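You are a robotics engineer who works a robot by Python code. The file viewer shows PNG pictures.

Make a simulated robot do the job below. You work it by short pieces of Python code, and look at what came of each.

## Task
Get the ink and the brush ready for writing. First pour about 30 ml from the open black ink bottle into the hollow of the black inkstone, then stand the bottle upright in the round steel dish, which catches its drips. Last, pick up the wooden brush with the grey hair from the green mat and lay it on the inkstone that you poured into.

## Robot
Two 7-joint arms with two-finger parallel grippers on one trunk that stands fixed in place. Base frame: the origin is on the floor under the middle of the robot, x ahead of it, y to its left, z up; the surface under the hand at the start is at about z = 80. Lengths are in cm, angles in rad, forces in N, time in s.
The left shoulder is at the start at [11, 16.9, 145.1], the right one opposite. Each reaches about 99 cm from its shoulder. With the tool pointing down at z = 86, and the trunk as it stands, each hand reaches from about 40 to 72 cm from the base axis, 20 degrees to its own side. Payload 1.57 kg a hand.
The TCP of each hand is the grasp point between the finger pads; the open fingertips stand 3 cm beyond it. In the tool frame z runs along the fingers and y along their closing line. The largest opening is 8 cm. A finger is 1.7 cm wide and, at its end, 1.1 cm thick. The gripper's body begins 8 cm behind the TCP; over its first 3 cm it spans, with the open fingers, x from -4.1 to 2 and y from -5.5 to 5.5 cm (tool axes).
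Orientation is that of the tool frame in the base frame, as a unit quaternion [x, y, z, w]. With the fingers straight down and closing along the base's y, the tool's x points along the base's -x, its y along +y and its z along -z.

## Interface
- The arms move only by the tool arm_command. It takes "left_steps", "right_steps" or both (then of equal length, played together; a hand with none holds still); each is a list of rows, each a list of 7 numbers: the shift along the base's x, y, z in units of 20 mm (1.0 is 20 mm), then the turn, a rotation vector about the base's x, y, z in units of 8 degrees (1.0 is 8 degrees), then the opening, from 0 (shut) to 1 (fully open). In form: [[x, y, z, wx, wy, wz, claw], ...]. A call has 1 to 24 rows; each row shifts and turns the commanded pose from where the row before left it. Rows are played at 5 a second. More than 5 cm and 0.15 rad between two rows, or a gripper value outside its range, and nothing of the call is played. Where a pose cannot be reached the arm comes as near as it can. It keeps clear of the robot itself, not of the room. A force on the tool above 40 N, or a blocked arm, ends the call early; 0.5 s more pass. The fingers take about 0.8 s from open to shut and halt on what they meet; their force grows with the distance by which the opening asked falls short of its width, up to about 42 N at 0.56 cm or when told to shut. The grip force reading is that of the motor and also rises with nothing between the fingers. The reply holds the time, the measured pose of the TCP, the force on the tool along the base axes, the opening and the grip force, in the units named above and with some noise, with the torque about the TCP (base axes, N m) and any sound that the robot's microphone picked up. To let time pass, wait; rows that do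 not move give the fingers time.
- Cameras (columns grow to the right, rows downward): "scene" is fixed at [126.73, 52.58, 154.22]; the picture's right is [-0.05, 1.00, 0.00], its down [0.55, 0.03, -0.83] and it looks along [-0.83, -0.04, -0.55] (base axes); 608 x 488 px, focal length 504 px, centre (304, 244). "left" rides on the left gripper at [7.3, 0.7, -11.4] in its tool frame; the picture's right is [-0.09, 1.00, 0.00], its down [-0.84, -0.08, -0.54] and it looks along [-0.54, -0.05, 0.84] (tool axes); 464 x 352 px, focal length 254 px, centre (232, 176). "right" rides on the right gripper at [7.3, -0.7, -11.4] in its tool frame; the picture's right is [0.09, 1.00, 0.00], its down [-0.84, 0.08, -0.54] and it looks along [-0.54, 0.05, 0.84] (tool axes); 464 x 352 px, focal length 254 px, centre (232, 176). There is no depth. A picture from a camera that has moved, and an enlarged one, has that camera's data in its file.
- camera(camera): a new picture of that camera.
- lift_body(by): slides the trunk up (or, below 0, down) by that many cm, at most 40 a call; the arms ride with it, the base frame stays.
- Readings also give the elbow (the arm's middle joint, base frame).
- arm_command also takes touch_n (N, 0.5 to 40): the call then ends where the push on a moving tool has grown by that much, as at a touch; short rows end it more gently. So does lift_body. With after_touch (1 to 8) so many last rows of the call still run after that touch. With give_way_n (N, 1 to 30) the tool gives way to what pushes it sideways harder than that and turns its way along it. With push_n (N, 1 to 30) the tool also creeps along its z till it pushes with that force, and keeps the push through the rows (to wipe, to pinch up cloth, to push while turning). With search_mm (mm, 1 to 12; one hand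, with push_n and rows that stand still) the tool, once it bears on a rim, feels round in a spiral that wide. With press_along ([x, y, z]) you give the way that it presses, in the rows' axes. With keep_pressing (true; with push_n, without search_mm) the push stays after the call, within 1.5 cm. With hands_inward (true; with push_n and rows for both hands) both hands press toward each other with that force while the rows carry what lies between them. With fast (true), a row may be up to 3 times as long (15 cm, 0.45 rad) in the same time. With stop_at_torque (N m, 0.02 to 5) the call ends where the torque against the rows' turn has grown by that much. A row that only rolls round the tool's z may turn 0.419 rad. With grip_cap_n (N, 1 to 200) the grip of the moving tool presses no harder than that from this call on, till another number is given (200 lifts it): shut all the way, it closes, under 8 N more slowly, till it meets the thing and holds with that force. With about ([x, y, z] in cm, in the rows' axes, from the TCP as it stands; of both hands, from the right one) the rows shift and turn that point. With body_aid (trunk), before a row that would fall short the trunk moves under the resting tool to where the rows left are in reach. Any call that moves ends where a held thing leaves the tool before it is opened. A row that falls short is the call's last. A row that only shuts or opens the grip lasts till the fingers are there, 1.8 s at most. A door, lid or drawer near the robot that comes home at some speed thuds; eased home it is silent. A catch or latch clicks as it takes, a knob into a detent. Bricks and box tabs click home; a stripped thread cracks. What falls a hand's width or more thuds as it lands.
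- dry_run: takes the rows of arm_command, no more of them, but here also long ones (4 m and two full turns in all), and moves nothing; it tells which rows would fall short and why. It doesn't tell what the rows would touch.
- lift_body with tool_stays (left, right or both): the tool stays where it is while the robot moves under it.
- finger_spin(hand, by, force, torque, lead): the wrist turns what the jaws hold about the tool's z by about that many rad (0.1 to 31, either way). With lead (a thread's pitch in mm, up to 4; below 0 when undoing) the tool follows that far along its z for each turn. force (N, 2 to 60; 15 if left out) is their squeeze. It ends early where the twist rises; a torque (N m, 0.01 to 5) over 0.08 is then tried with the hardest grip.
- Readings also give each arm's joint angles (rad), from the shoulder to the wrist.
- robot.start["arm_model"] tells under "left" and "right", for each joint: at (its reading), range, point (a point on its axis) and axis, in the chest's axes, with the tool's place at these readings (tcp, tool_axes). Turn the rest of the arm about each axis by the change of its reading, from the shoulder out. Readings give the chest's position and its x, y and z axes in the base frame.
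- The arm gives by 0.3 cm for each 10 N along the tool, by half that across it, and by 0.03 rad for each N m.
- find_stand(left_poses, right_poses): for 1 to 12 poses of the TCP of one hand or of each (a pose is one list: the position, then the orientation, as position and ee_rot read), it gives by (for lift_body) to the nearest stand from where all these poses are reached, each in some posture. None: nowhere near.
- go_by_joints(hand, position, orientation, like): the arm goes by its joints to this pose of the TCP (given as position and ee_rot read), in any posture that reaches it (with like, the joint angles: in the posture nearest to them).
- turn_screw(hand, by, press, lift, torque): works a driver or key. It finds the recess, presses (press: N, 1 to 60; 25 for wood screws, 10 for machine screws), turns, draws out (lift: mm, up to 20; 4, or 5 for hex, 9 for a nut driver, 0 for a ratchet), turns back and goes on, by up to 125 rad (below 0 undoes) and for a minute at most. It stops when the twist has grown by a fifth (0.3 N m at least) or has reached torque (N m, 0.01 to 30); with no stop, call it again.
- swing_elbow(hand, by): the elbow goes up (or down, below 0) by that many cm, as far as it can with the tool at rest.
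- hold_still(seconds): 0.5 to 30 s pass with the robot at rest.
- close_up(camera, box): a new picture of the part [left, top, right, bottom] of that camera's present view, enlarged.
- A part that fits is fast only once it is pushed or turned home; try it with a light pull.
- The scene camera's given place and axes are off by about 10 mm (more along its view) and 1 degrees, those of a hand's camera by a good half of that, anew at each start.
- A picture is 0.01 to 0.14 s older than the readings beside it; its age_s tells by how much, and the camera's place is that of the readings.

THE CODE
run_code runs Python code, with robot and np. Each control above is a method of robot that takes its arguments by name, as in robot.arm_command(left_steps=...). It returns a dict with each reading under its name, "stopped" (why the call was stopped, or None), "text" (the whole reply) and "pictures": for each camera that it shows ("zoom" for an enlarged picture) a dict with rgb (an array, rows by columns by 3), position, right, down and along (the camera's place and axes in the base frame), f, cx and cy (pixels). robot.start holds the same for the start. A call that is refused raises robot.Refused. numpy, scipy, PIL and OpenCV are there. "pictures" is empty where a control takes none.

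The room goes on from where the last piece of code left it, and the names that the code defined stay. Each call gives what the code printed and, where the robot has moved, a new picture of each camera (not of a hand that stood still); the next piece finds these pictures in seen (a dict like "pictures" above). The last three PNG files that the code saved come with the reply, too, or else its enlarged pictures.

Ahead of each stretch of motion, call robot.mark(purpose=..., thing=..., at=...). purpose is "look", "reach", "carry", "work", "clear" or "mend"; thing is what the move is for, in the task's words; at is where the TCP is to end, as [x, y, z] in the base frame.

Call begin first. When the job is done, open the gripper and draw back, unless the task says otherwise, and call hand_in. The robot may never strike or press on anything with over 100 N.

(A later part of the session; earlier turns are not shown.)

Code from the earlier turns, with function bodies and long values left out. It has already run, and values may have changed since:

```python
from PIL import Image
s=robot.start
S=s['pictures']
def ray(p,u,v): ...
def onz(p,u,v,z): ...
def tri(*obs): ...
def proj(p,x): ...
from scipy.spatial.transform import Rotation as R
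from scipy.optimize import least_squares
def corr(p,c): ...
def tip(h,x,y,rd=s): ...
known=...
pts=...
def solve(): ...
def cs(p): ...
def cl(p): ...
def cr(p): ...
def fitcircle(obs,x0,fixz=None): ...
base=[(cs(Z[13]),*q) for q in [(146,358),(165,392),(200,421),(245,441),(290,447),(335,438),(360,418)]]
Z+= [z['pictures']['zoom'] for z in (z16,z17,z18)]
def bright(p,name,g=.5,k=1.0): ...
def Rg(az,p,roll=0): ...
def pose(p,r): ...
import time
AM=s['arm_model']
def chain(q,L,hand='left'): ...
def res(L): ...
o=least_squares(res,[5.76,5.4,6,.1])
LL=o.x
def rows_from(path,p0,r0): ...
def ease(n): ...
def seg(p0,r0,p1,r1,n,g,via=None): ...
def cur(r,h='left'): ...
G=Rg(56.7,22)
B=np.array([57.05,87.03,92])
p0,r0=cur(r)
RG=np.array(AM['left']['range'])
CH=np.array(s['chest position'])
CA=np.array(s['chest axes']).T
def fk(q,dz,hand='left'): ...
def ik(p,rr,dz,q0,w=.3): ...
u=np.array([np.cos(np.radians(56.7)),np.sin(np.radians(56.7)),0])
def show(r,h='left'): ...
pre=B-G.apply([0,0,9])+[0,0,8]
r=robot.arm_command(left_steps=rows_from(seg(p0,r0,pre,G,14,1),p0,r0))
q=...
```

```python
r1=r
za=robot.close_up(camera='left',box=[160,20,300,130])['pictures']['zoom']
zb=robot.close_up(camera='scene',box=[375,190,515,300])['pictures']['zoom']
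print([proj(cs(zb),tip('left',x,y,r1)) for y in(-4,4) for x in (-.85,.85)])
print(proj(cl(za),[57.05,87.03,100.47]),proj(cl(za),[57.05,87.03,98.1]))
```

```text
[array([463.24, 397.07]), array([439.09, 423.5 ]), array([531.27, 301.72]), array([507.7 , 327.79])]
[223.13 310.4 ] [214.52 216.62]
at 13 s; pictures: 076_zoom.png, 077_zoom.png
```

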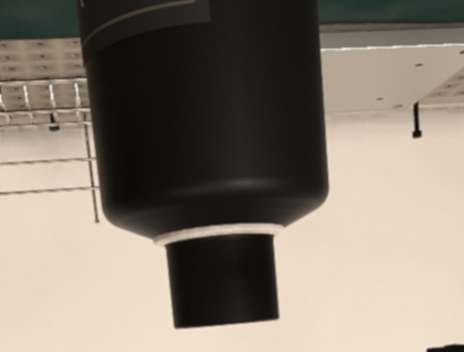

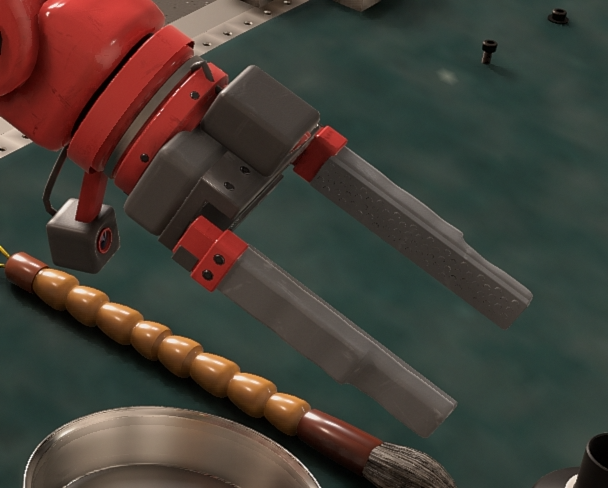

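```python
known+=[('scene',zb,(533,301),tip('left',-.85,4,r1),.12),('scene',zb,(508,329),tip('left',.85,4,r1),.12)]
pts['mouth']=[('scene',Z[14],343,133),('left',za,227,324)]
C,P=solve()
print('bottle base',fitcircle([(cs(Z[13]),u_,v_) for _,u_,v_ in base],[57,87,80,3],80.1))
r=robot.lift_body(by=-26,tool_stays='left');show(r)
```

```text
cost 15.452887605646179 126 1.722374198664468 12
scene [ 0.6  -0.38  1.21] [ 0.41  0.69 -0.41]
left [ 0.31  0.04 -0.25] [-0.49 -0.24 -0.04]
right [-0.78  0.36  0.98] [ 0.61  0.47 -0.54]
tip [36.96 89.61 81.29]
fh [33.3  85.84 81.26]
fb [30.26 82.8  81.11]
dish [40.89 73.99 81.16]
sFL [46.76 34.33 82.96]
sFLi [49.18 36.44 83.02]
sNRi [68.48 45.62 82.94]
sNR [70.83 47.83 83.06]
mat [58.26 14.71 79.83]
tcorner [65.65 -2.24 79.75]
h00 [65.3   3.35 79.76]
h01 [63.52  5.14 79.76]
h05 [56.45 12.25 79.75]
h06 [54.69 13.99 79.75]
h50 [74.14 12.27 79.76]
h60 [75.91 14.06 79.77]
mouth [ 57.06  87.04 100.7 ]
bottle base (array([57.01, 87.08, 80.1 ,  2.96]), np.float64(0.016935752867472953))
t 17.9 stop None p [ 52.36  79.96 103.56] z [ 0.51  0.78 -0.37] y [-0.84  0.55  0.  ] F [-0.6, 0.8, -0.1] None T [0.0, -0.02, 0.02] open 8.01 0.1
  q [ 1.57  0.41 -0.48  0.26 -0.46 -0.39  0.03] dz -25.96 elbow [30.36, 47.53, 101.53] lowest link [18.31 36.78 96.48] fk err [-0.44 -0.1   0.45] right [59.41, 11.22, 92.68]
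at 18 s; pictures: scene, right
```

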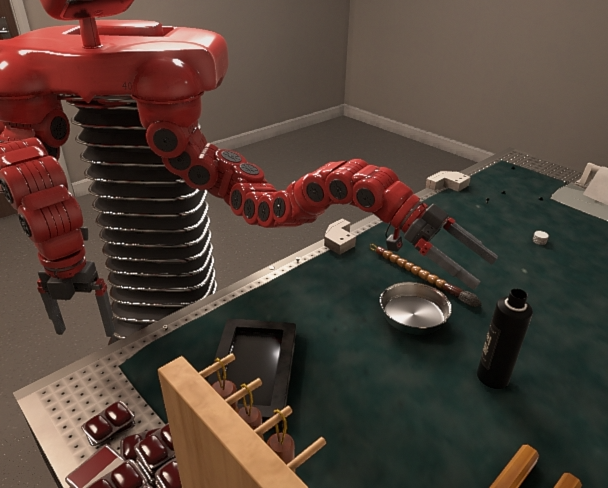

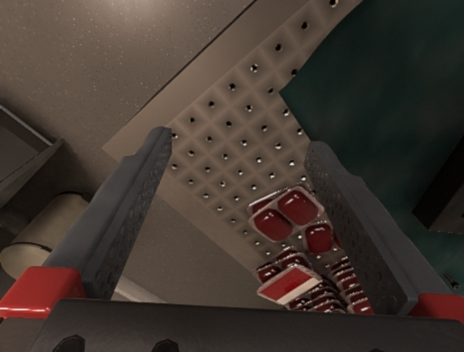

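```python
def sim(path,r,dz=None,q=None,verbose=True):
    q=np.array(r['left_joint angles']) if q is None else q
    dz=r['chest position'][2]-CH[2] if dz is None else dz
    low=None;em=0
    for pp,rr,g in path:
        q,e=ik(pp,rr,dz,q);Pq,_=fk(q,dz);l=Pq[:-2][np.argmin(Pq[:-2,2])];em=max(em,e)
        if low is None or l[2]<low[2]:low=l
    if verbose:print('sim end q',q,'low',low,'err',round(em,2))
    return q,low,em
p0,r0=cur(r)
path=seg(p0,r0,B,G,12,1,via=B-G.apply([0,0,8])+[0,0,.5])
q,low,e=sim(path,r)
rows=rows_from(path,p0,r0)+[[0,0,0,0,0,0,1]]*2
d=robot.dry_run(left_steps=rows);print(d['text'])
if low[2]>90 and d['text'].startswith('every'):
    r=robot.arm_command(left_steps=rows);show(r)
    zc=robot.close_up(camera='scene',box=[420,260,570,400])
```

```text
sim end q [ 1.3   0.52 -0.22  0.01 -0.3  -0.13  0.31] low [22.63 40.27 95.32] err 0.0
every row is in reach
t 20.9 stop None p [56.94 86.91 91.97] z [ 0.5   0.78 -0.38] y [-0.84  0.54 -0.  ] F [0.2, 0.2, 1.1] [0.23, 0.21, -0.23] T [0.02, 0.02, 0.02] open 8.01 0.1
  q [ 1.35  0.5  -0.24  0.03 -0.3  -0.15  0.3 ] dz -25.95 elbow [31.5, 52.5, 101.65] lowest link [ 45.71  70.21 100.21] fk err [-0.36 -0.12  0.09] right [59.4, 11.21, 92.64]
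at 21 s; pictures: scene, left, 082_zoom.png
```

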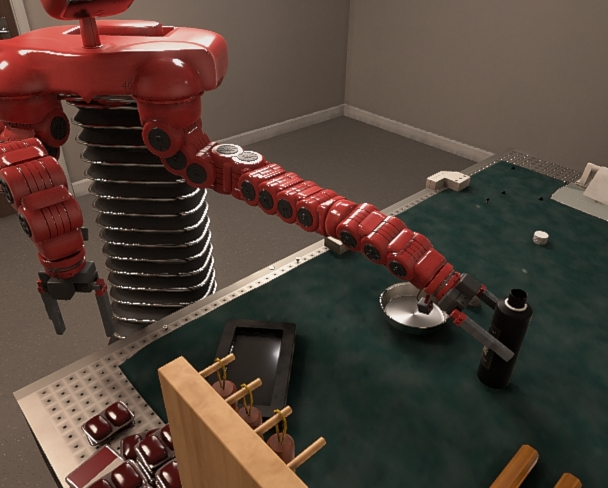

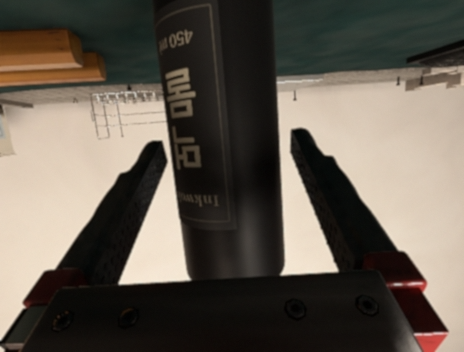

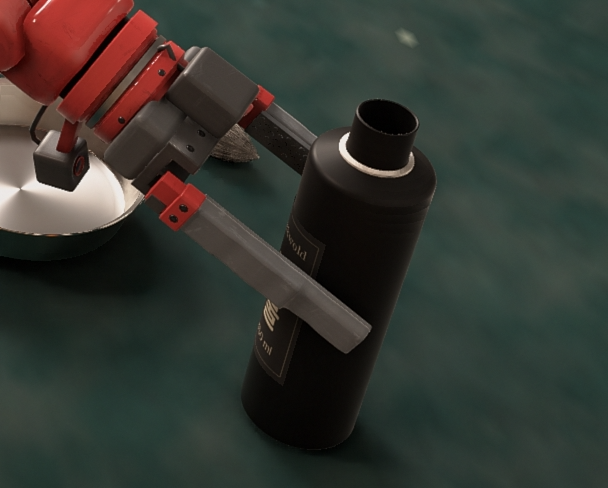

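```python
r=robot.arm_command(left_steps=[[0,0,0,0,0,0,0]]*3,grip_cap_n=25);show(r)
rg=r;pg,Rgr=cur(r)
ub=Rgr.inv().apply([0,0,1])
off=Rgr.inv().apply(np.array([57.04,87.05,pg[2]])-pg);off[1]=0
HM=100.7-pg[2];HB=pg[2]-80.1;print(ub,off,HM,HB)
from scipy.optimize import brentq
def Rt(az,pit,tilt):
    f=lambda ph:Rg(az,pit,ph).apply(ub)[2]-np.cos(np.radians(tilt))
    return Rg(az,pit,brentq(f,0,175))
def lipoff(rr):
    a=rr.apply(ub);dn=np.array([0,0,-1.])+a*a[2];dn/=np.linalg.norm(dn)
    return rr.apply(off)+a*HM+1.44*dn, rr.apply(off)-a*HB+2.96*dn
for dz in (-20,-16,-12,-8):
    print('dz',dz)
    pa=pg+[0,0,dz+26]
    R1=Rt(35,25,40);p1=np.array([58,43,102])-lipoff(R1)[0]
    R2=Rt(33,30,85);p2=np.array([58,42,86])-lipoff(R2)[0]
    q,_,_=sim(seg(pa,Rgr,p1,R1,12,0),r,dz)
    q,_,_=sim(seg(p1,R1,p2,R2,8,0),r,dz,q)
    q,_,_=sim(seg(p2,R2,p1,R1,6,0)+seg(p1,R1,[41,74,99],Rg(60,22),8,0)+seg([41,74,99],Rg(60,22),[41,74,93],Rg(60,22),4,0),r,dz,q)
    q,_,_=sim(seg([41,74,93],Rg(60,22),[37,67,98],Rg(60,30),4,0),r,dz,q)
    q,_,_=sim(seg([37,67,98],Rg(60,30),[25.2,77.4,83.2],Rg(45.7,68),10,0),r,dz,q)
print(p1,p2)
```

```text
t 22.4 stop None p [56.95 86.93 91.95] z [ 0.51  0.77 -0.38] y [-0.84  0.55 -0.  ] F [-0.8, 0.8, 0.4] [-0.12, 0.55, 0.4] T [0.07, -0.01, -0.01] open 5.96 24.7
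  q [ 1.34  0.5  -0.24  0.03 -0.3  -0.15  0.3 ] dz -25.95 elbow [31.54, 52.73, 101.44] lowest link [ 45.74  70.2  100.2 ] fk err [-0.34 -0.14  0.11] right [59.4, 11.22, 92.63]
[-0.93 -0.   -0.38] [-0.06  0.    0.14] 8.75 11.850000000000009
dz -20
sim end q [ 0.56  0.13 -0.41  0.65 -0.62 -0.53 -1.42] low [26.68 15.11 90.11] err 0.34
sim end q [ 0.72  0.08 -0.18  0.57 -0.14 -0.5  -2.02] low [26.12 22.68 84.45] err 0.0
sim end q [ 1.46  0.14 -0.57  0.46 -0.54 -0.37 -0.66] low [26.84 21.93 85.04] err 0.33
sim end q [ 1.11  0.19 -0.48  0.61 -0.77 -0.57 -0.7 ] low [25.65 25.79 92.75] err 0.0
sim end q [ 1.95  0.34 -0.41  0.26 -0.23 -0.61 -0.58] low [27.22 26.58 93.21] err 0.0
dz -16
sim end q [ 0.59  0.09 -0.5   0.63 -0.6  -0.47 -1.53] low [25.15 12.75 94.44] err 0.0
sim end q [ 0.75  0.06 -0.21  0.55 -0.13 -0.44 -2.08] low [25.07 21.13 87.49] err 0.0
sim end q [ 1.56  0.1  -0.6   0.42 -0.51 -0.32 -0.74] low [25.78 20.29 88.12] err 0.0
sim end q [ 1.15  0.15 -0.56  0.6  -0.78 -0.5  -0.79] low [25.24 24.4  96.68] err 0.0
sim end q [ 1.98  0.32 -0.42  0.23 -0.26 -0.57 -0.6 ] low [25.34 27.46 97.11] err 0.0
dz -12
sim end q [ 0.66  0.05 -0.53  0.61 -0.51 -0.42 -1.57] low [29.05 13.67 98.01] err 0.0
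sim end q [ 0.78  0.04 -0.19  0.52 -0.06 -0.39 -2.07] low [23.42 20.87 90.22] err 0.0
sim end q [ 1.62  0.08 -0.59  0.39 -0.42 -0.28 -0.79] low [24.12 19.95 90.78] err 0.0
sim end q [ 1.21  0.11 -0.6   0.58 -0.71 -0.45 -0.83] low [28.18 28.22 99.5 ] err 0.0
sim end q [ 1.98  0.31 -0.41  0.21 -0.24 -0.52 -0.61] low [ 23.54  28.15 100.06] err 0.0
dz -8
sim end q [ 0.75  0.02 -0.54  0.58 -0.41 -0.38 -1.62] low [ 27.78  13.16 100.86] err 0.0
sim end q [ 0.79  0.04 -0.15  0.48  0.   -0.34 -2.05] low [26.17 24.88 93.08] err 0.0
sim end q [ 1.71  0.06 -0.57  0.36 -0.33 -0.24 -0.86] low [22.62 19.95 93.62] err 0.0
sim end q [ 1.29  0.07 -0.63  0.55 -0.64 -0.41 -0.88] low [ 27.41  27.91 102.17] err 0.0
sim end q [ 1.99  0.31 -0.38  0.17 -0.21 -0.47 -0.61] low [ 23.92  34.67 102.94] err 0.0
[54.55 48.8  96.24] [56.32 50.69 86.75]
at 22 s; pictures: scene, left
```

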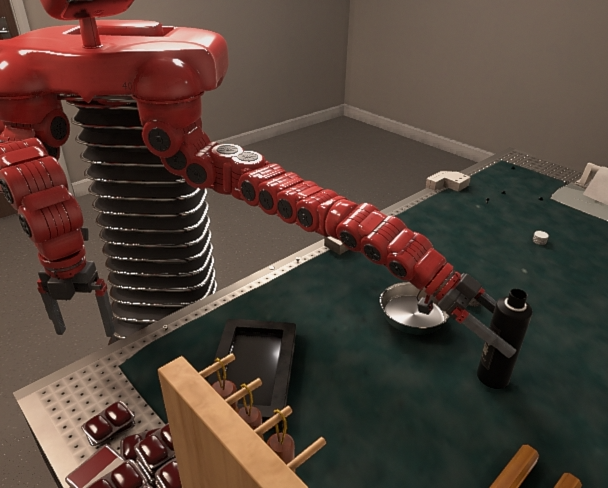

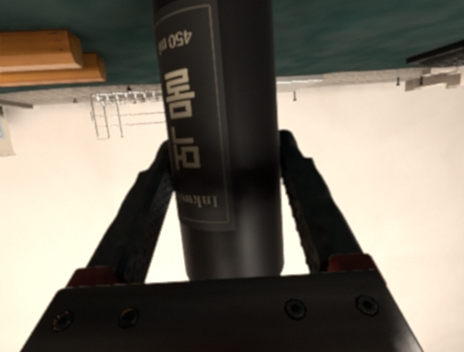

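```python
robot.mark(purpose='carry',thing='open black ink bottle',at=[55,50,95])
r=robot.lift_body(by=14);show(r)
W0=[]
for i in range(3):
    r=robot.hold_still(seconds=4);W0.append(r['left_mean force']);print(r['left_mean force'],r['right_mean force'],r['left_ft_torque'])
show(r)
zc=robot.close_up(camera='scene',box=[440,190,608,360])['pictures']['zoom']
pc,rc=cur(r)
m=pc+rc.apply(off+ub*HM);print(m,proj(cs(zc),m))
mu=proj(cs(S['scene']),m)
zd=robot.close_up(camera='scene',box=[int(mu[0]-40),int(mu[1]-32),int(mu[0]+40),int(mu[1]+32)])['pictures']['zoom']
Image.fromarray(zc['rgb']).save('a.png');bright(zd,'b.png',.5,2)
e=robot.close_up(camera='scene',box=[210,310,305,420])['pictures']['zoom'];bright(e,'c.png',.55,1.8)
```

```text
t 24.7 stop None p [ 57.09  86.89 105.8 ] z [ 0.51  0.77 -0.38] y [-0.84  0.55 -0.  ] F [0.5, 0.9, -3.6] None T [0.02, 0.0, -0.03] open 5.96 24.7
  q [ 1.35  0.51 -0.25  0.02 -0.3  -0.15  0.3 ] dz -12.0 elbow [31.6, 52.41, 115.5] lowest link [ 45.75  70.17 114.17] fk err [-0.48 -0.2   0.08] right [59.52, 11.37, 106.68]
[-0.1, -0.11, -3.5] [-0.03, -0.03, -0.14] [-0.01, -0.01, -0.02]
[-0.26, 0.07, -3.53] [0.08, 0.14, 0.1] [0.0, 0.0, 0.01]
[0.13, -0.04, -3.63] [0.07, 0.0, 0.13] [-0.03, 0.03, 0.02]
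t 36.7 stop None p [ 57.1   86.94 105.86] z [ 0.51  0.77 -0.38] y [-0.84  0.55 -0.  ] F [0.2, 0.2, -2.8] [0.13, -0.04, -3.63] T [-0.03, 0.03, 0.02] open 5.96 24.7
  q [ 1.35  0.51 -0.25  0.02 -0.3  -0.15  0.3 ] dz -12.0 elbow [31.6, 52.41, 115.5] lowest link [ 45.79  70.12 114.18] fk err [-0.41 -0.33  0.03] right [59.56, 11.12, 106.76]
[ 57.19  87.12 114.61] [419.46  94.14]
at 37 s; pictures: scene, right, left, a.png, b.png, c.png
```

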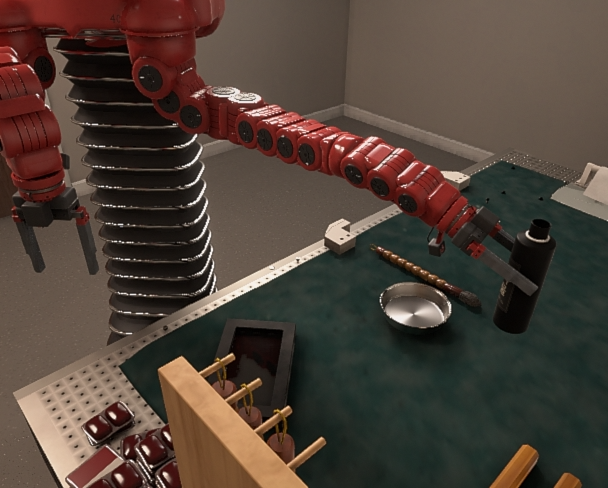

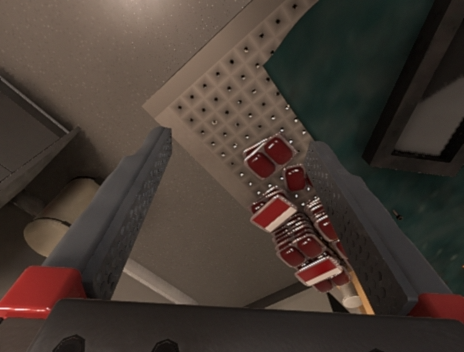

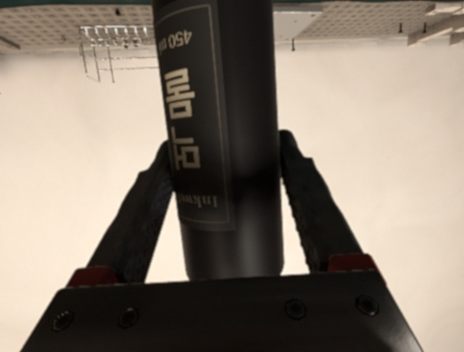

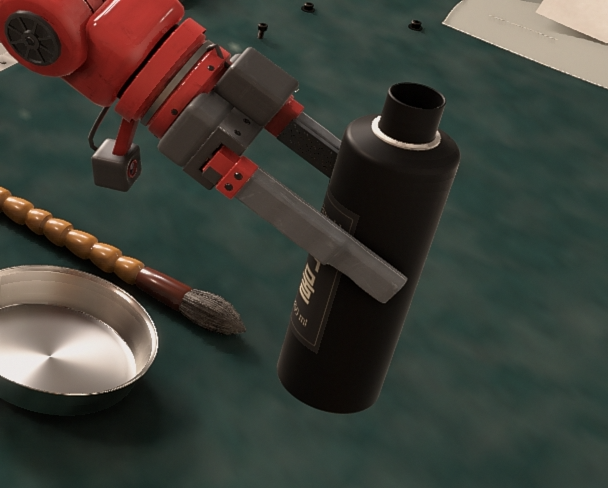

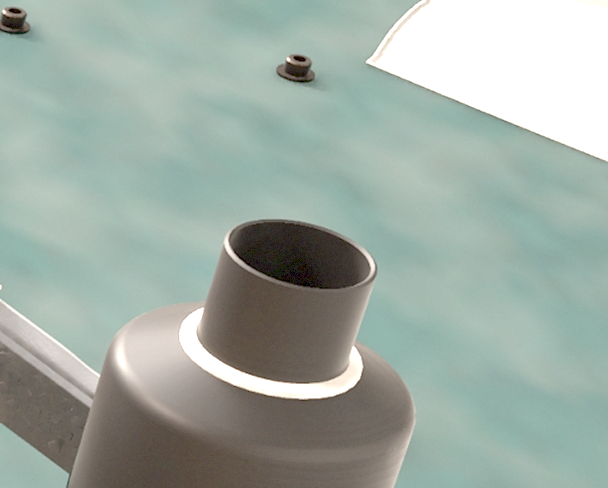

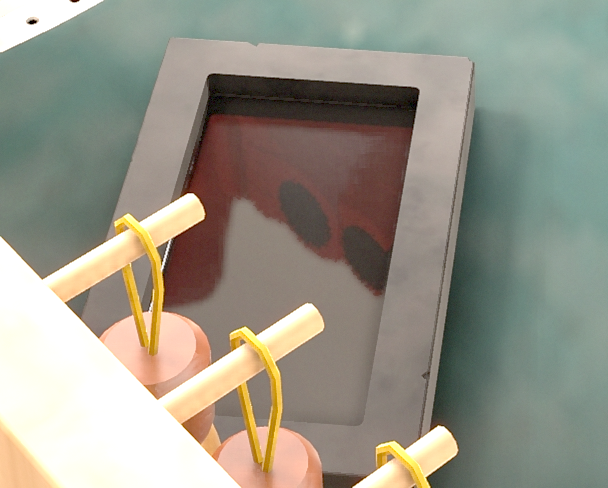

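```python
hh=np.linspace(.2,20.6,800);rad=np.interp(hh,[0,16.7,18.0,20.6],[2.86,2.86,1.35,1.35])
def Vret(t,head=0):
    t=np.radians(t);x=1.35+((hh-20.6)*np.cos(t)-head)/np.sin(t)
    c=np.clip(x/rad,-1,1);return np.sum(rad**2*(np.arccos(c)-c*np.sqrt(1-c*c)))*(hh[1]-hh[0])
print([(t,round(Vret(t))) for t in (20,40,50,55,60,65,70,72,74,75,76,77,78,79,80,81,82,83,84,86,90)])
BOXS=[222,308,302,372]
def grab(cam,box,n=4):
    ps=[robot.close_up(camera=cam,box=box)['pictures']['zoom'] for i in range(n)]
    p=dict(ps[0]);p['rgb']=np.mean([x['rgb'].astype(float) for x in ps],0);return p
L0=grab('scene',BOXS);bright(L0,'a.png',.55,1.8)
BOXR=[380,100,464,176]
R0=grab('right',BOXR);bright(R0,'b.png',.55,1.8)
R0w=grab('right',[340,0,464,190],2);bright(R0w,'c.png',.55,1.8)
print(L0['f'],R0['f'])
```

```text
[(20, 455), (40, 452), (50, 446), (55, 439), (60, 430), (65, 416), (70, 395), (72, 383), (74, 368), (75, 359), (76, 348), (77, 337), (78, 323), (79, 306), (80, 289), (81, 270), (82, 250), (83, 230), (84, 210), (86, 169), (90, 92)]
3827.2 1178.8
at 37 s; pictures: a.png, b.png, c.png
```

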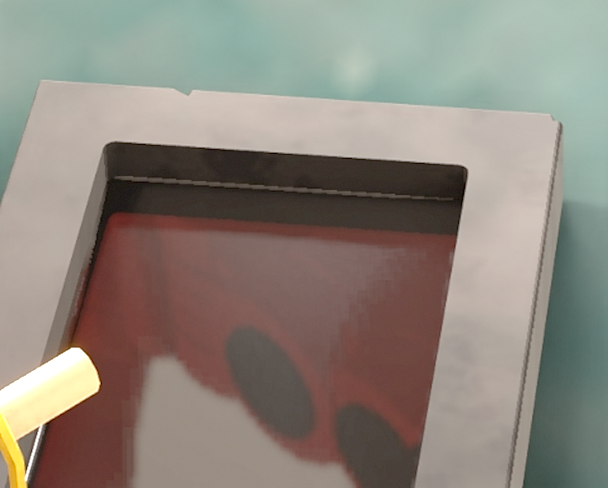

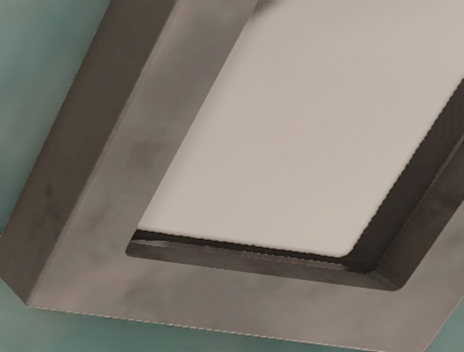

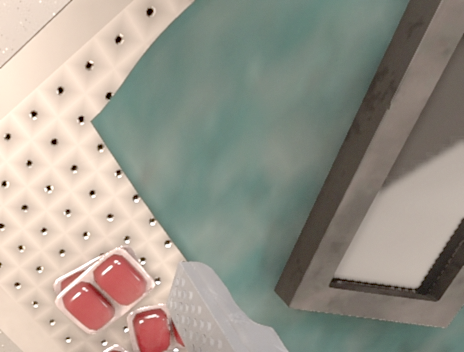

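```python
from scipy.ndimage import map_coordinates,gaussian_filter1d
ZT=83.0
wS=(onz(cs(L0),112,142,ZT),onz(cs(L0),460,164,ZT));print(wS)
wR=(onz(cr(R0),402,284,ZT),onz(cr(R0),463,192,ZT));print(wR, onz(cr(R0),126,255,ZT),onz(cr(R0),27,305,ZT))
def wallimg(p,a,b,zs,n=60):
    t=np.linspace(0,1,n);X=np.zeros((len(zs),n,3));X[:]=a[None,None]+(b-a)[None,None]*t[None,:,None];X[...,2]=zs[:,None]
    uv=proj(p,X.reshape(-1,3));g=p['rgb'].astype(float).max(2)
    return map_coordinates(g,[uv[:,1],uv[:,0]],order=1,cval=np.nan).reshape(len(zs),n)
zs=np.arange(83.8,79.4,-.01)
ia=wallimg(cs(L0),wS[0]*.8+wS[1]*.2,wS[0]*.1+wS[1]*.9,zs,200)
ib=wallimg(cr(R0),np.array([68.3,45.62,83]),np.array([63.5,45.77,83]),zs,200)
Image.fromarray((np.clip(np.nan_to_num(np.c_[ia,ib])/140,0,1)**.55*255).astype(np.uint8)).save('a.png')
# clearance of hand and bottle to stone and mat
hp=[[x,sg*y,z] for sg in(-1,1) for x in(-.85,.85) for z in np.arange(-8,3.1,.5) for y in(3,4.1 if z>-.5 else 4.6)]
hp+=[[x,y,z] for x in(-4.1,-1,2) for y in(-5.5,0,5.5) for z in(-8,-11,-15)]+[[x,y,z] for x in (6,10) for y in(-2,3) for z in(-11,-15)]
e1=np.array([0,1.,0]);e2=np.cross(ub,e1)
bp=[off+ub*h+rr_*(np.cos(a_)*e1+np.sin(a_)*e2) for h,rr_ in [(h,2.98) for h in np.linspace(-HB,HM-3.8,18)]+[(HM,1.45)] for a_ in np.linspace(0,6.28,24)]
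def clear(p,rr):
    out=[]
    for pt in (hp,bp):
        X=p+rr.apply(np.array(pt));dd=np.maximum(np.maximum(np.array([46.7,33.4,0])-X,X-np.array([70.9,48.4,83.0])),0)
        out+=[np.linalg.norm(dd,axis=1).min(),X[:,2].min()-80.05]
    return np.array(out)
for az,pit in ((33,30),(25,30),(20,25),(25,40)):
    for tl,lz in ((76,87.9),(78,87.3),(81,87.0)):
        rr=Rt(az,pit,tl);p=np.array([60,42.5,lz])-lipoff(rr)[0];print(az,pit,tl,p,rr.apply(ub),clear(p,rr))
print(proj(cs(e),[60,42.5,87.3]),proj(cs(e),[60,41,81.8]),proj(cs(e),[62,42.5,87.3]),proj(cs(e),[62,41,81.8]))
```

```text
(array([49.1 , 36.62, 83.  ]), array([49.39, 46.05, 83.  ]))
(array([68.27, 45.49, 83.  ]), array([64.91, 45.55, 83.  ])) [68.21 35.88 83.  ] [70.37 33.4  83.  ]
33 30 76 [57.57 51.01 87.25] [ 0.25 -0.94  0.24] [0.6  2.1  1.78 1.38]
33 30 78 [57.72 51.08 86.96] [ 0.24 -0.95  0.21] [0.46 1.84 1.4  1.47]
33 30 81 [57.97 51.14 87.12] [ 0.21 -0.96  0.16] [0.76 2.   1.47 2.22]
25 30 76 [58.77 51.27 87.25] [ 0.12 -0.96  0.24] [0.89 2.1  1.79 1.38]
25 30 78 [58.94 51.31 86.96] [ 0.1  -0.97  0.21] [0.86 1.84 1.44 1.47]
25 30 81 [59.19 51.34 87.12] [ 0.08 -0.98  0.16] [1.17 2.   1.52 2.22]
20 25 76 [59.61 51.34 87.23] [ 0.03 -0.97  0.24] [0.96 2.14 1.79 1.37]
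20 25 78 [59.74 51.37 86.94] [ 0.01 -0.98  0.21] [0.92 1.87 1.44 1.46]
20 25 81 [59.94 51.38 87.11] [-0.01 -0.99  0.16] [1.2  2.08 1.52 2.21]
25 40 76 [58.73 51.27 87.27] [ 0.13 -0.96  0.24] [1.27 2.15 1.79 1.37]
25 40 78 [58.98 51.32 86.98] [ 0.1  -0.97  0.21] [1.2  1.83 1.43 1.46]
25 40 81 [59.36 51.36 87.15] [ 0.06 -0.99  0.16] [1.56 1.97 1.52 2.21]
[306.14 183.04] [275.73 275.  ] [300.01 219.07] [269.25 311.5 ]
at 37 s; pictures: a.png
```

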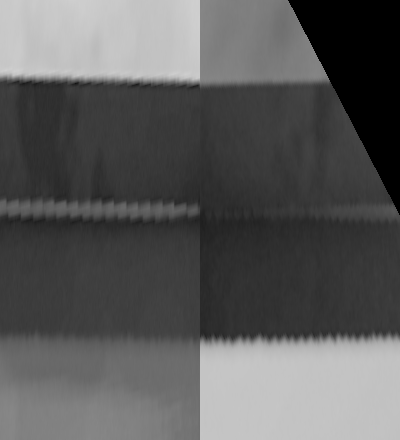

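```python
AZ,PIT=25,35
def pourpose(tl):
    rr=Rt(AZ,PIT,tl);lo,bo=lipoff(rr)
    lz=max(87.1,81.5+lo[2]-bo[2])
    return np.array([59.5,42.5,lz])-lo,rr
p0,r0=cur(r);p1,R1=pourpose(70)
ph1=brentq(lambda ph:Rg(AZ,PIT,ph).apply(ub)[2]-np.cos(np.radians(70)),0,170)
sm=lambda t:3*t*t-2*t**3
path=[]
for t in np.arange(1,25)/24:
    a_=sm(min(1,t/.9));b_=sm(np.clip((t-.15)/.85,0,1))
    pp=p0+(p1-p0)*a_;pp[2]=p0[2]+(p1[2]-p0[2])*sm(t)
    path.append((pp,Rg(56.7+(AZ-56.7)*a_,22+(PIT-22)*b_,ph1*b_),0))
print(np.array([np.r_[pp,np.degrees(np.arccos(rr.apply(ub)[2].clip(-1,1))),clear(pp,rr)] for pp,rr,_ in path])[1::2])
q,low,e_=sim(path,r);sim([pourpose(t)+(0,) for t in (74,78,82)],r,q=q)
rows=rows_from(path,p0,r0);d=robot.dry_run(left_steps=rows);print(d['text'])
if d['text'].startswith('every') and min(clear(pp,rr).min() for pp,rr,_ in path)>1:
    robot.mark(purpose='carry',thing='open black ink bottle',at=p1.tolist())
    r=robot.arm_command(left_steps=rows);show(r)
    def tilt(r):return np.degrees(np.arccos(cur(r)[1].apply(ub)[2]))
    pc,rc=cur(r);print('tilt',tilt(r),'lip',pc+lipoff(rc)[0])
    zc=robot.close_up(camera='scene',box=[215,290,385,420])['pictures']['zoom'];bright(zc,'a.png',.6,1.5)
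    print(proj(cs(zc),pc+rc.apply(off+ub*HM)),proj(cs(zc),pc+rc.apply(off-ub*HB)))
```

```text
[[ 57.11  86.07 105.52   0.3   28.93  20.32  36.47  13.6 ]
 [ 57.15  83.7  104.57   0.32  26.76  19.37  33.93  12.65]
 [ 57.21  80.17 103.13   2.92  23.82  17.97  30.41  11.1 ]
 [ 57.28  75.82 101.33   9.01  20.69  16.34  26.44   9.11]
 [ 57.35  70.98  99.29  17.48  18.02  14.74  22.59   7.04]
 [ 57.43  66.02  97.13  27.39  15.63  13.26  18.63   5.19]
 [ 57.51  61.25  94.97  37.81  12.45  10.54  14.33   3.71]
 [ 57.58  57.03  92.93  47.86   8.6    8.09  10.14   2.68]
 [ 57.63  53.71  91.13  56.74   5.04   6.06   6.72   2.04]
 [ 57.66  51.61  89.7   63.76   2.54   4.52   4.4    1.68]
 [ 57.67  51.05  88.75  68.35   1.54   3.55   3.29   1.51]
 [ 57.67  51.05  88.41  70.     1.42   3.21   2.97   1.45]]
sim end q [ 0.99  0.07 -0.45  0.5  -0.3  -0.46 -2.22] low [29.28 20.38 95.79] err 0.0
sim end q [ 0.97  0.08 -0.38  0.48 -0.21 -0.44 -2.38] low [28.58 21.76 94.36] err 0.0
every row is in reach
t 42.0 stop None p [57.65 51.05 88.45] z [ 0.75  0.34 -0.57] y [0.44 0.39 0.81] F [-0.4, 0.6, -3.1] None T [-0.16, 0.0, 0.0] open 5.94 24.4
  q [ 0.9   0.08 -0.27  0.52 -0.05 -0.48 -2.  ] dz -12.08 elbow [30.11, 27.18, 93.82] lowest link [26.59 22.94 92.59] fk err [-0.53 -0.02  0.29] right [59.53, 11.25, 106.73]
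tilt 69.75670167091236 lip [59.38 42.49 90.06]
[161.94 161.51] [529.02 229.17]
at 42 s; pictures: scene, left, a.png
```

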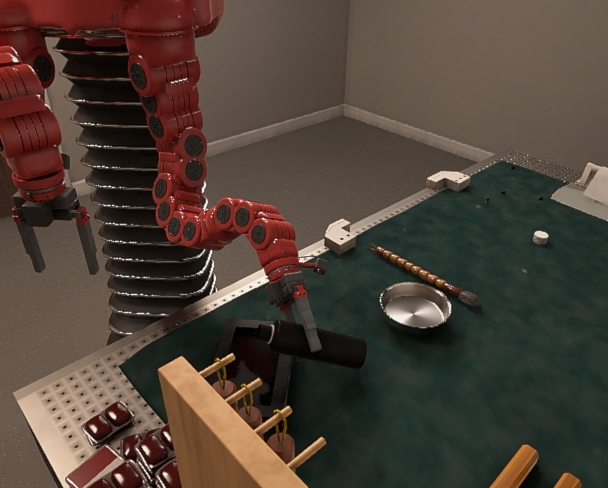

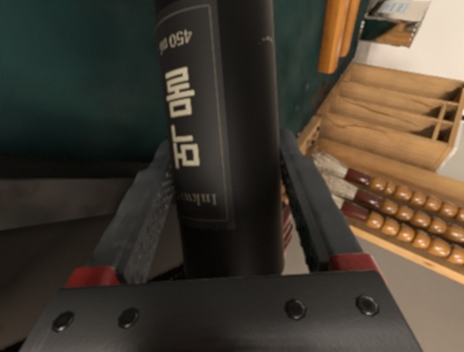

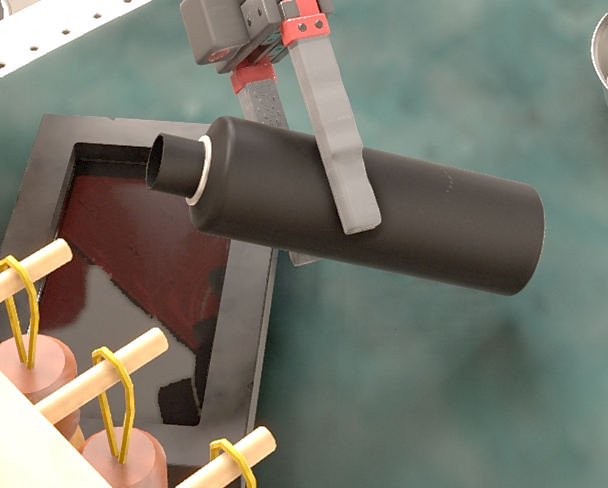

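```python
def axdist(p,u,v,c,a):
    o,d=ray(p,u,v);n=np.cross(d,a);n/=np.linalg.norm(n);return (o-c)@n
print([round(axdist(cs(zc),u_,v_,pc+rc.apply(off),rc.apply(ub)),2) for u_,v_ in [(236,117),(525,181),(205,233),(510,295)]])
def edge(pr,lo,hi,sg):
    g=gaussian_filter1d(pr,3,order=1)*sg;i=lo+np.argmax(g[lo:hi]);w=np.clip(g[i-7:i+8]-.3*g[i],0,None)
    return (np.arange(i-7,i+8)*w).sum()/w.sum(),g[i]
def depthR(p):
    pr=np.nanmean(wallimg(cr(p),np.array([68.2,45.62,83]),np.array([66.3,45.68,83]),zs,60),1)
    a,_=edge(pr,30,130,-1);b,c=edge(pr,190,420,1);return (b-a)*.005,c
def depthS(p):
    pr=np.nanmean(wallimg(cs(p),wS[0]*.88+wS[1]*.12,wS[0]*.64+wS[1]*.36,zs,60),1)
    a,_=edge(pr,30,130,-1);b,c=edge(pr,235,420,1);return (b-a)*.005,c
DR=[];DS=[]
for i in range(4):
    t0=time.time();x=robot.close_up(camera='right',box=BOXR);pR=x['pictures']['zoom'];t1=time.time();pS=robot.close_up(camera='scene',box=BOXS)['pictures']['zoom']
    DR.append(depthR(pR));DS.append(depthS(pS));print(np.round(DR[-1],4).tolist(),np.round(DS[-1],4).tolist(),round(t1-t0,2),x.get('t'))
print(depthR(R0),depthS(L0))
bright(pR,'a.png',.55,1.8);bright(pS,'b.png',.55,1.8)
r=robot.hold_still(seconds=10);show(r);Wt0=r['left_mean force']
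```

```text
[np.float64(2.85), np.float64(2.45), np.float64(-3.07), np.float64(-3.54)]
[1.2987, 6.0457] [1.3049, 1.4704] 0.6 None
[1.2987, 6.2838] [1.305, 1.4708] 0.26 None
[1.2989, 5.9011] [1.3048, 1.4964] 0.26 None
[1.2986, 6.5109] [1.3035, 1.4769] 0.25 None
(np.float64(1.29323750879279), np.float64(5.69329425176067)) (np.float64(1.3024482662082952), np.float64(1.2043112461546817))
t 52.0 stop None p [57.64 51.07 88.45] z [ 0.75  0.34 -0.57] y [0.44 0.39 0.81] F [-0.2, 0.6, -3.0] [-0.04, -0.04, -3.67] T [-0.17, -0.03, 0.01] open 5.94 24.3
  q [ 0.9   0.08 -0.27  0.52 -0.05 -0.48 -2.  ] dz -12.08 elbow [30.11, 27.18, 93.82] lowest link [26.59 22.94 92.59] fk err [-0.52 -0.04  0.29] right [59.53, 11.26, 106.73]
at 52 s; pictures: scene, a.png, b.png
```

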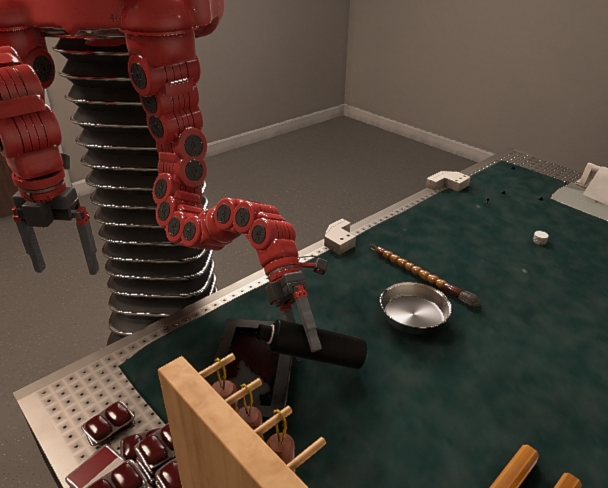

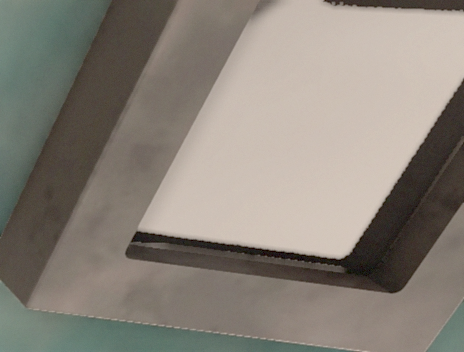

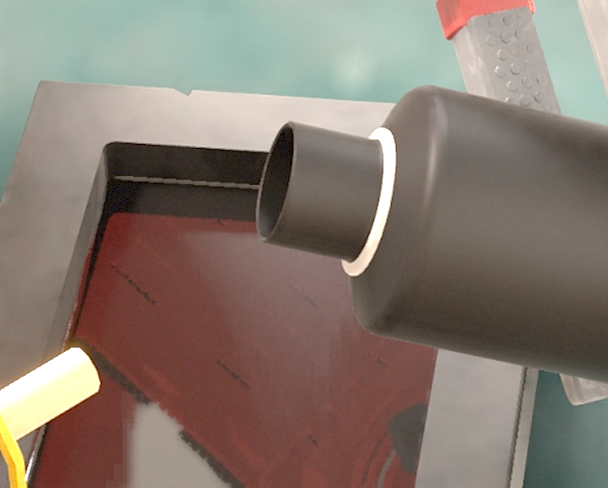

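```python
zc2=robot.close_up(camera='scene',box=[215,290,385,420])['pictures']['zoom']
def sil(p,u,v0,v1):
    g=p['rgb'][v0:v1,u-4:u+5].astype(float).mean(1);pr=g[:,1]-g[:,0];d=np.abs(gaussian_filter1d(pr,1.2,order=1));i=np.argmax(d[3:-3])+3;w=d[i-3:i+4]**2
    return v0+(np.arange(i-3,i+4)*w).sum()/w.sum()
for p in (zc,zc2):print([round(sil(p,*a_),2) for a_ in [(500,160,195),(480,270,305),(400,140,170),(350,250,280)]])
bright(zc2,'a.png',.6,1.5)
```

```text
[np.float64(177.0), np.float64(290.63), np.float64(154.27), np.float64(263.26)]
[np.float64(176.75), np.float64(290.23), np.float64(153.85), np.float64(263.0)]
at 52 s; pictures: a.png
```

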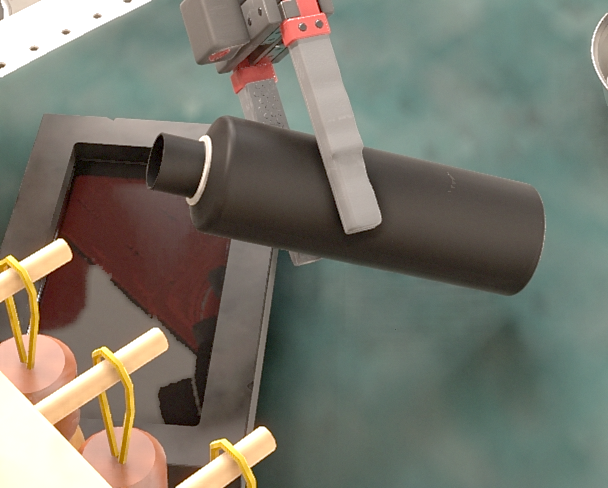

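```python
D0R=np.mean([d[0] for d in DR]);D0S=np.mean([d[0] for d in DS]);AREA=186.
def stream(p,lip):
    im=wallimg(cs(p),lip+[0,-2.8,0],lip+[0,.6,0],np.linspace(lip[2]-.8,lip[2]-2.6,12),130)
    im=gaussian_filter1d(im,1,axis=1);return float(np.median(im.min(1)/np.median(im,axis=1)))
print('no stream ratio',stream(pS,pc+lipoff(rc)[0]))
TL=70.
def goto_tilt(t,n):
    global TL,r
    a_=pourpose(TL);r=robot.arm_command(left_steps=rows_from([pourpose(x)+(0,) for x in np.linspace(TL,t,n+1)[1:]],*a_));TL=t
LOG=[]
def look():
    pS=robot.close_up(camera='scene',box=BOXS)['pictures']['zoom'];pR=robot.close_up(camera='right',box=BOXR)['pictures']['zoom']
    pc,rc=cur(r);dR,cR=depthR(pR);dS,cS=depthS(pS)
    x=dict(t=r['t'],TL=TL,tilt=tilt(r),vR=(D0R-dR)*AREA,vS=(D0S-dS)*AREA,cR=cR,cS=cS,st=stream(pS,pc+lipoff(rc)[0]))
    print({k:round(float(v),2) for k,v in x.items()},r['stopped']);LOG.append((x,pS,pR));return x
robot.mark(purpose='work',thing='pour ink from the open black ink bottle into the black inkstone',at=pourpose(81)[0].tolist())
goto_tilt(75.5,4);x=look();prev=x;blind=0;done=False
try:
  for it in range(22):
    v=max(x['vR'],x['vS']);rate=(v-max(prev['vR'],prev['vS']))/max(x['t']-prev['t'],.5)
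    if r['stopped'] or v+rate*.9>=28.5:done=True;break
    prev=x
    if v<1:
        if x['st']<.6:blind+=1
        if blind>1 or TL>81:break
        goto_tilt(TL+.8,1)
    elif v+rate*4<28 and TL<84:goto_tilt(TL+.6,1)
    else:r=robot.hold_still(seconds=.5)
    x=look()
except Exception as ex:
    print('error',ex);done=True
if done:
    goto_tilt(70,3);x=look()
ims=[(np.clip(l[1]['rgb'][100:488,100:460]/140,0,1)**.55*255).astype(np.uint8) for l in LOG[-8:]]
ims+=[ims[0]*0]*(8-len(ims))
Image.fromarray(np.vstack([np.hstack(ims[:4]),np.hstack(ims[4:])])).save('a.png');bright(LOG[-1][2],'b.png',.55,1.8)
```

```text
no stream ratio 0.8286684110132712
{'t': 53.4, 'TL': 75.5, 'tilt': 75.12, 'vR': -0.13, 'vS': -0.18, 'cR': 6.43, 'cS': 1.49, 'st': 0.94} None
{'t': 55.2, 'TL': 76.3, 'tilt': 76.03, 'vR': 0.13, 'vS': -0.07, 'cR': 6.43, 'cS': 1.49, 'st': 0.94} None
{'t': 56.6, 'TL': 77.1, 'tilt': 76.79, 'vR': 0.11, 'vS': -0.16, 'cR': 5.87, 'cS': 1.51, 'st': 0.94} None
{'t': 57.6, 'TL': 77.9, 'tilt': 77.61, 'vR': 0.15, 'vS': -0.24, 'cR': 6.36, 'cS': 1.5, 'st': 0.92} None
{'t': 58.7, 'TL': 78.7, 'tilt': 78.19, 'vR': 0.15, 'vS': -0.24, 'cR': 6.68, 'cS': 1.52, 'st': 0.9} None
{'t': 60.2, 'TL': 79.5, 'tilt': 79.17, 'vR': 0.2, 'vS': -0.19, 'cR': 6.22, 'cS': 1.51, 'st': 0.88} None
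{'t': 61.3, 'TL': 80.3, 'tilt': 79.8, 'vR': 0.23, 'vS': -0.22, 'cR': 6.49, 'cS': 1.53, 'st': 0.83} None
{'t': 62.8, 'TL': 81.1, 'tilt': 80.69, 'vR': -0.06, 'vS': -0.11, 'cR': 6.3, 'cS': 1.5, 'st': 0.88} None
at 63 s; pictures: scene, left, a.png, b.png
```

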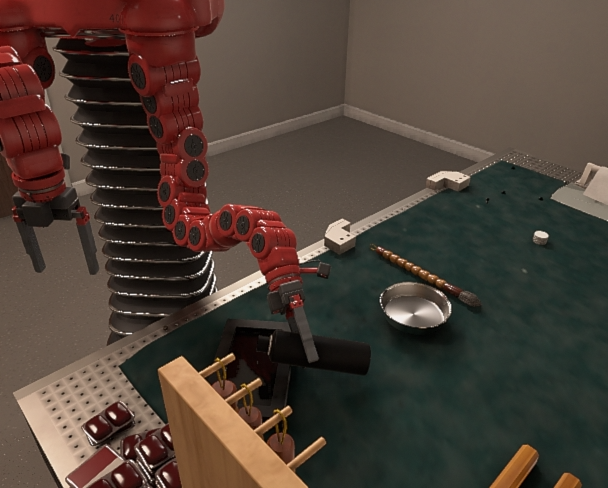

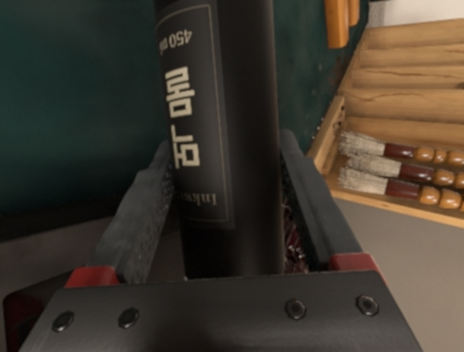

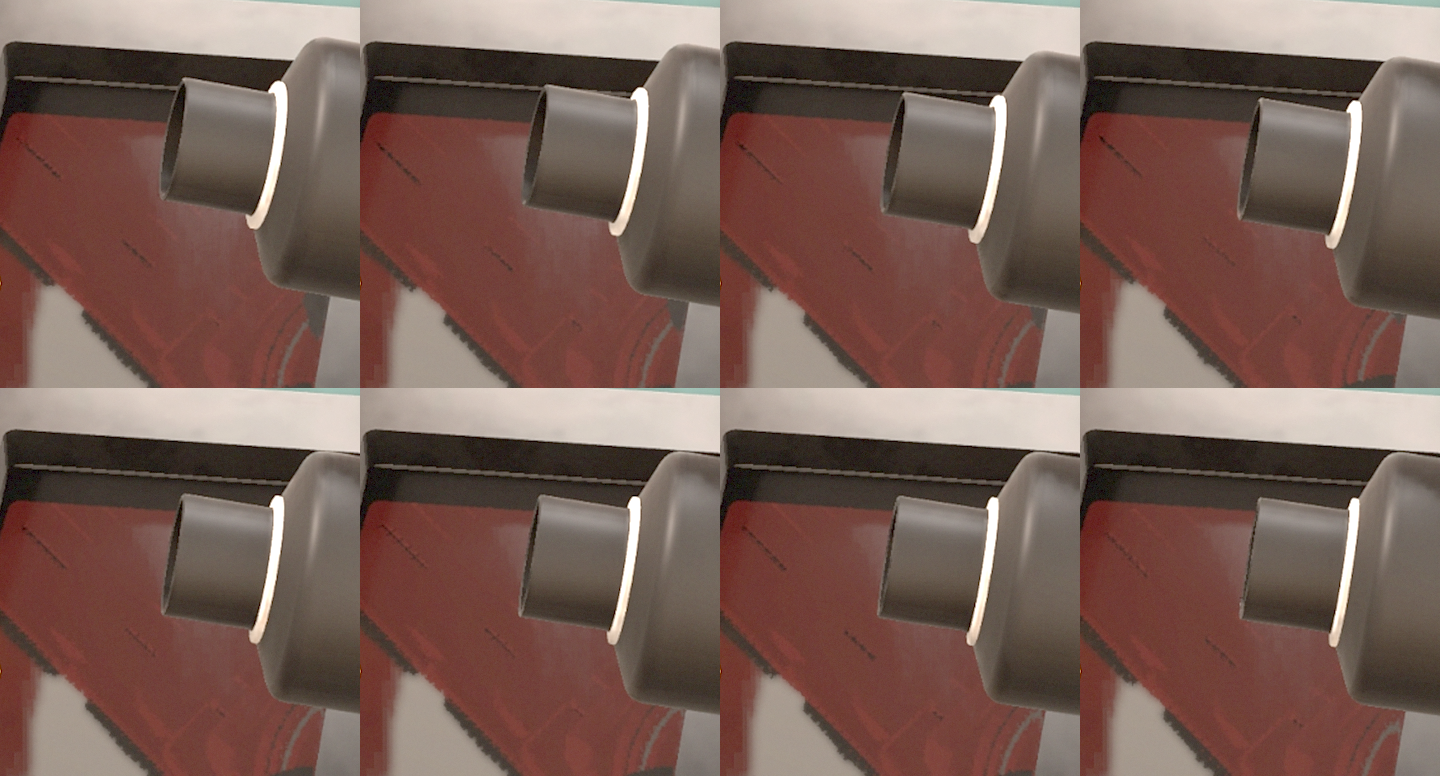

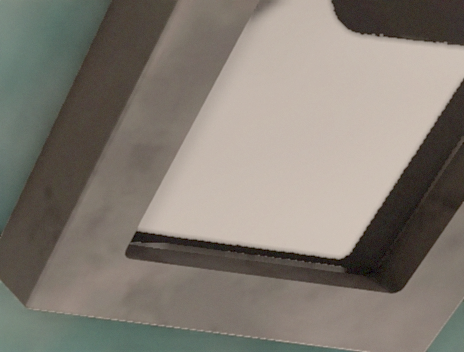

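```python
r=robot.hold_still(seconds=3);show(r);x=look()
zc=robot.close_up(camera='scene',box=[215,290,385,420])['pictures']['zoom'];bright(zc,'a.png',.6,1.5)
bright(LOG[-1][1],'b.png',.55,1.8)
pc,rc=cur(r);print(pc+lipoff(rc)[0],[ (t,clear(*pourpose(t))) for t in (81,84,87,90)])
```

```text
t 66.4 stop None p [58.64 51.15 87.26] z [ 0.74  0.34 -0.57] y [0.55 0.17 0.82] F [0.0, -0.5, -3.6] [0.02, 0.05, -3.63] T [-0.14, 0.04, 0.0] open 5.94 24.2
  q [ 0.87  0.09 -0.21  0.5   0.02 -0.46 -2.16] dz -12.13 elbow [29.75, 28.16, 92.92] lowest link [25.93 24.2  91.82] fk err [-0.41  0.04  0.18] right [59.53, 11.26, 106.72]
{'t': 66.4, 'TL': 81.1, 'tilt': 80.69, 'vR': 0.15, 'vS': -0.07, 'cR': 6.55, 'cS': 1.51, 'st': 0.89} None
[59.35 42.3  87.17] [(81, array([1.41, 2.06, 1.62, 2.32])), (84, array([1.9 , 2.51, 1.97, 3.37])), (87, array([2.4 , 2.97, 2.26, 4.44])), (90, array([2.91, 3.44, 2.56, 5.51]))]
at 66 s; pictures: scene, a.png, b.png
```

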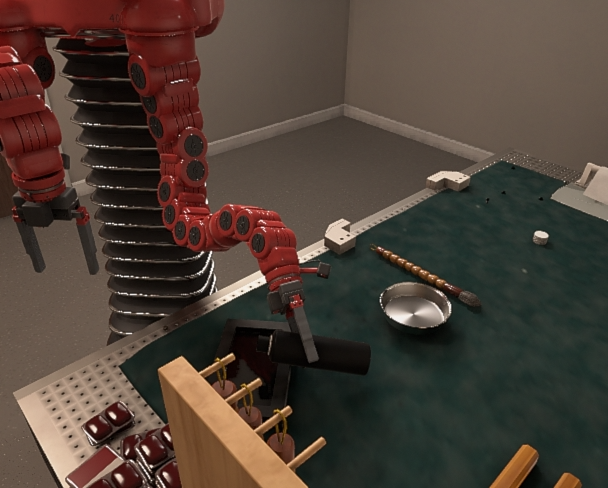

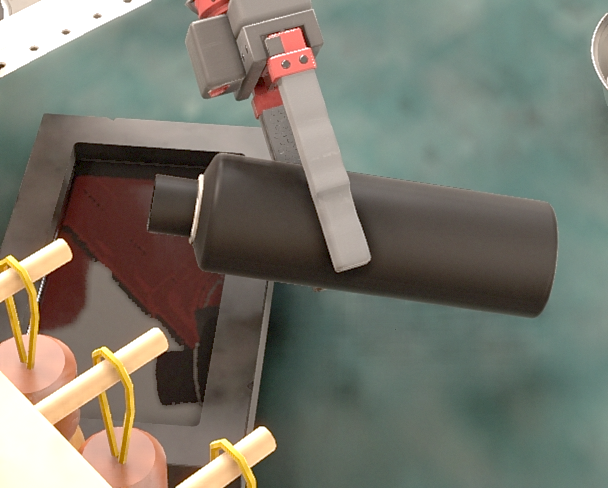

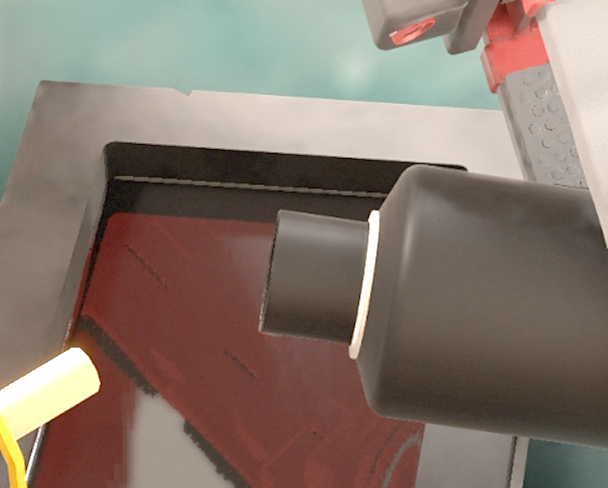

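```python
def sheet(n=12):
    ims=[(np.clip(l[1]['rgb'][120:488,90:390]/140,0,1)**.55*255).astype(np.uint8) for l in LOG[-n:]]
    ims+=[ims[0]*0]*(12-len(ims))
    Image.fromarray(np.vstack([np.hstack(ims[i:i+4]) for i in (0,4,8)])).save('a.png');bright(LOG[-1][2],'b.png',.55,1.8)
prev=x;blind=0;done=False;n0=len(LOG);onset=None
try:
  for it in range(22):
    v=max(x['vR'],x['vS']);rate=(v-max(prev['vR'],prev['vS']))/max(x['t']-prev['t'],.5)
    if r['stopped'] or v+rate*.9>=28.5:done=True;break
    prev=x
    if v<1:
        if x['st']<.65:blind+=1
        if blind>1 or TL>85:break
        goto_tilt(TL+.8,1)
    else:
        onset=onset or TL
        if v+rate*4<28 and TL<onset+3:goto_tilt(TL+.6,1)
        else:r=robot.hold_still(seconds=.5)
    x=look()
except Exception as ex:
    print('error',ex);done=True
if done:
    goto_tilt(72,3);x=look()
sheet(min(12,len(LOG)-n0))
```

```text
{'t': 67.2, 'TL': 81.9, 'tilt': 81.61, 'vR': 25.6, 'vS': 42.07, 'cR': 4.47, 'cS': 1.1, 'st': 0.32} None
{'t': 70.4, 'TL': 72.0, 'tilt': 71.91, 'vR': 6.4, 'vS': 6.71, 'cR': 6.56, 'cS': 1.53, 'st': 0.89} None
at 71 s; pictures: scene, left, a.png, b.png
```

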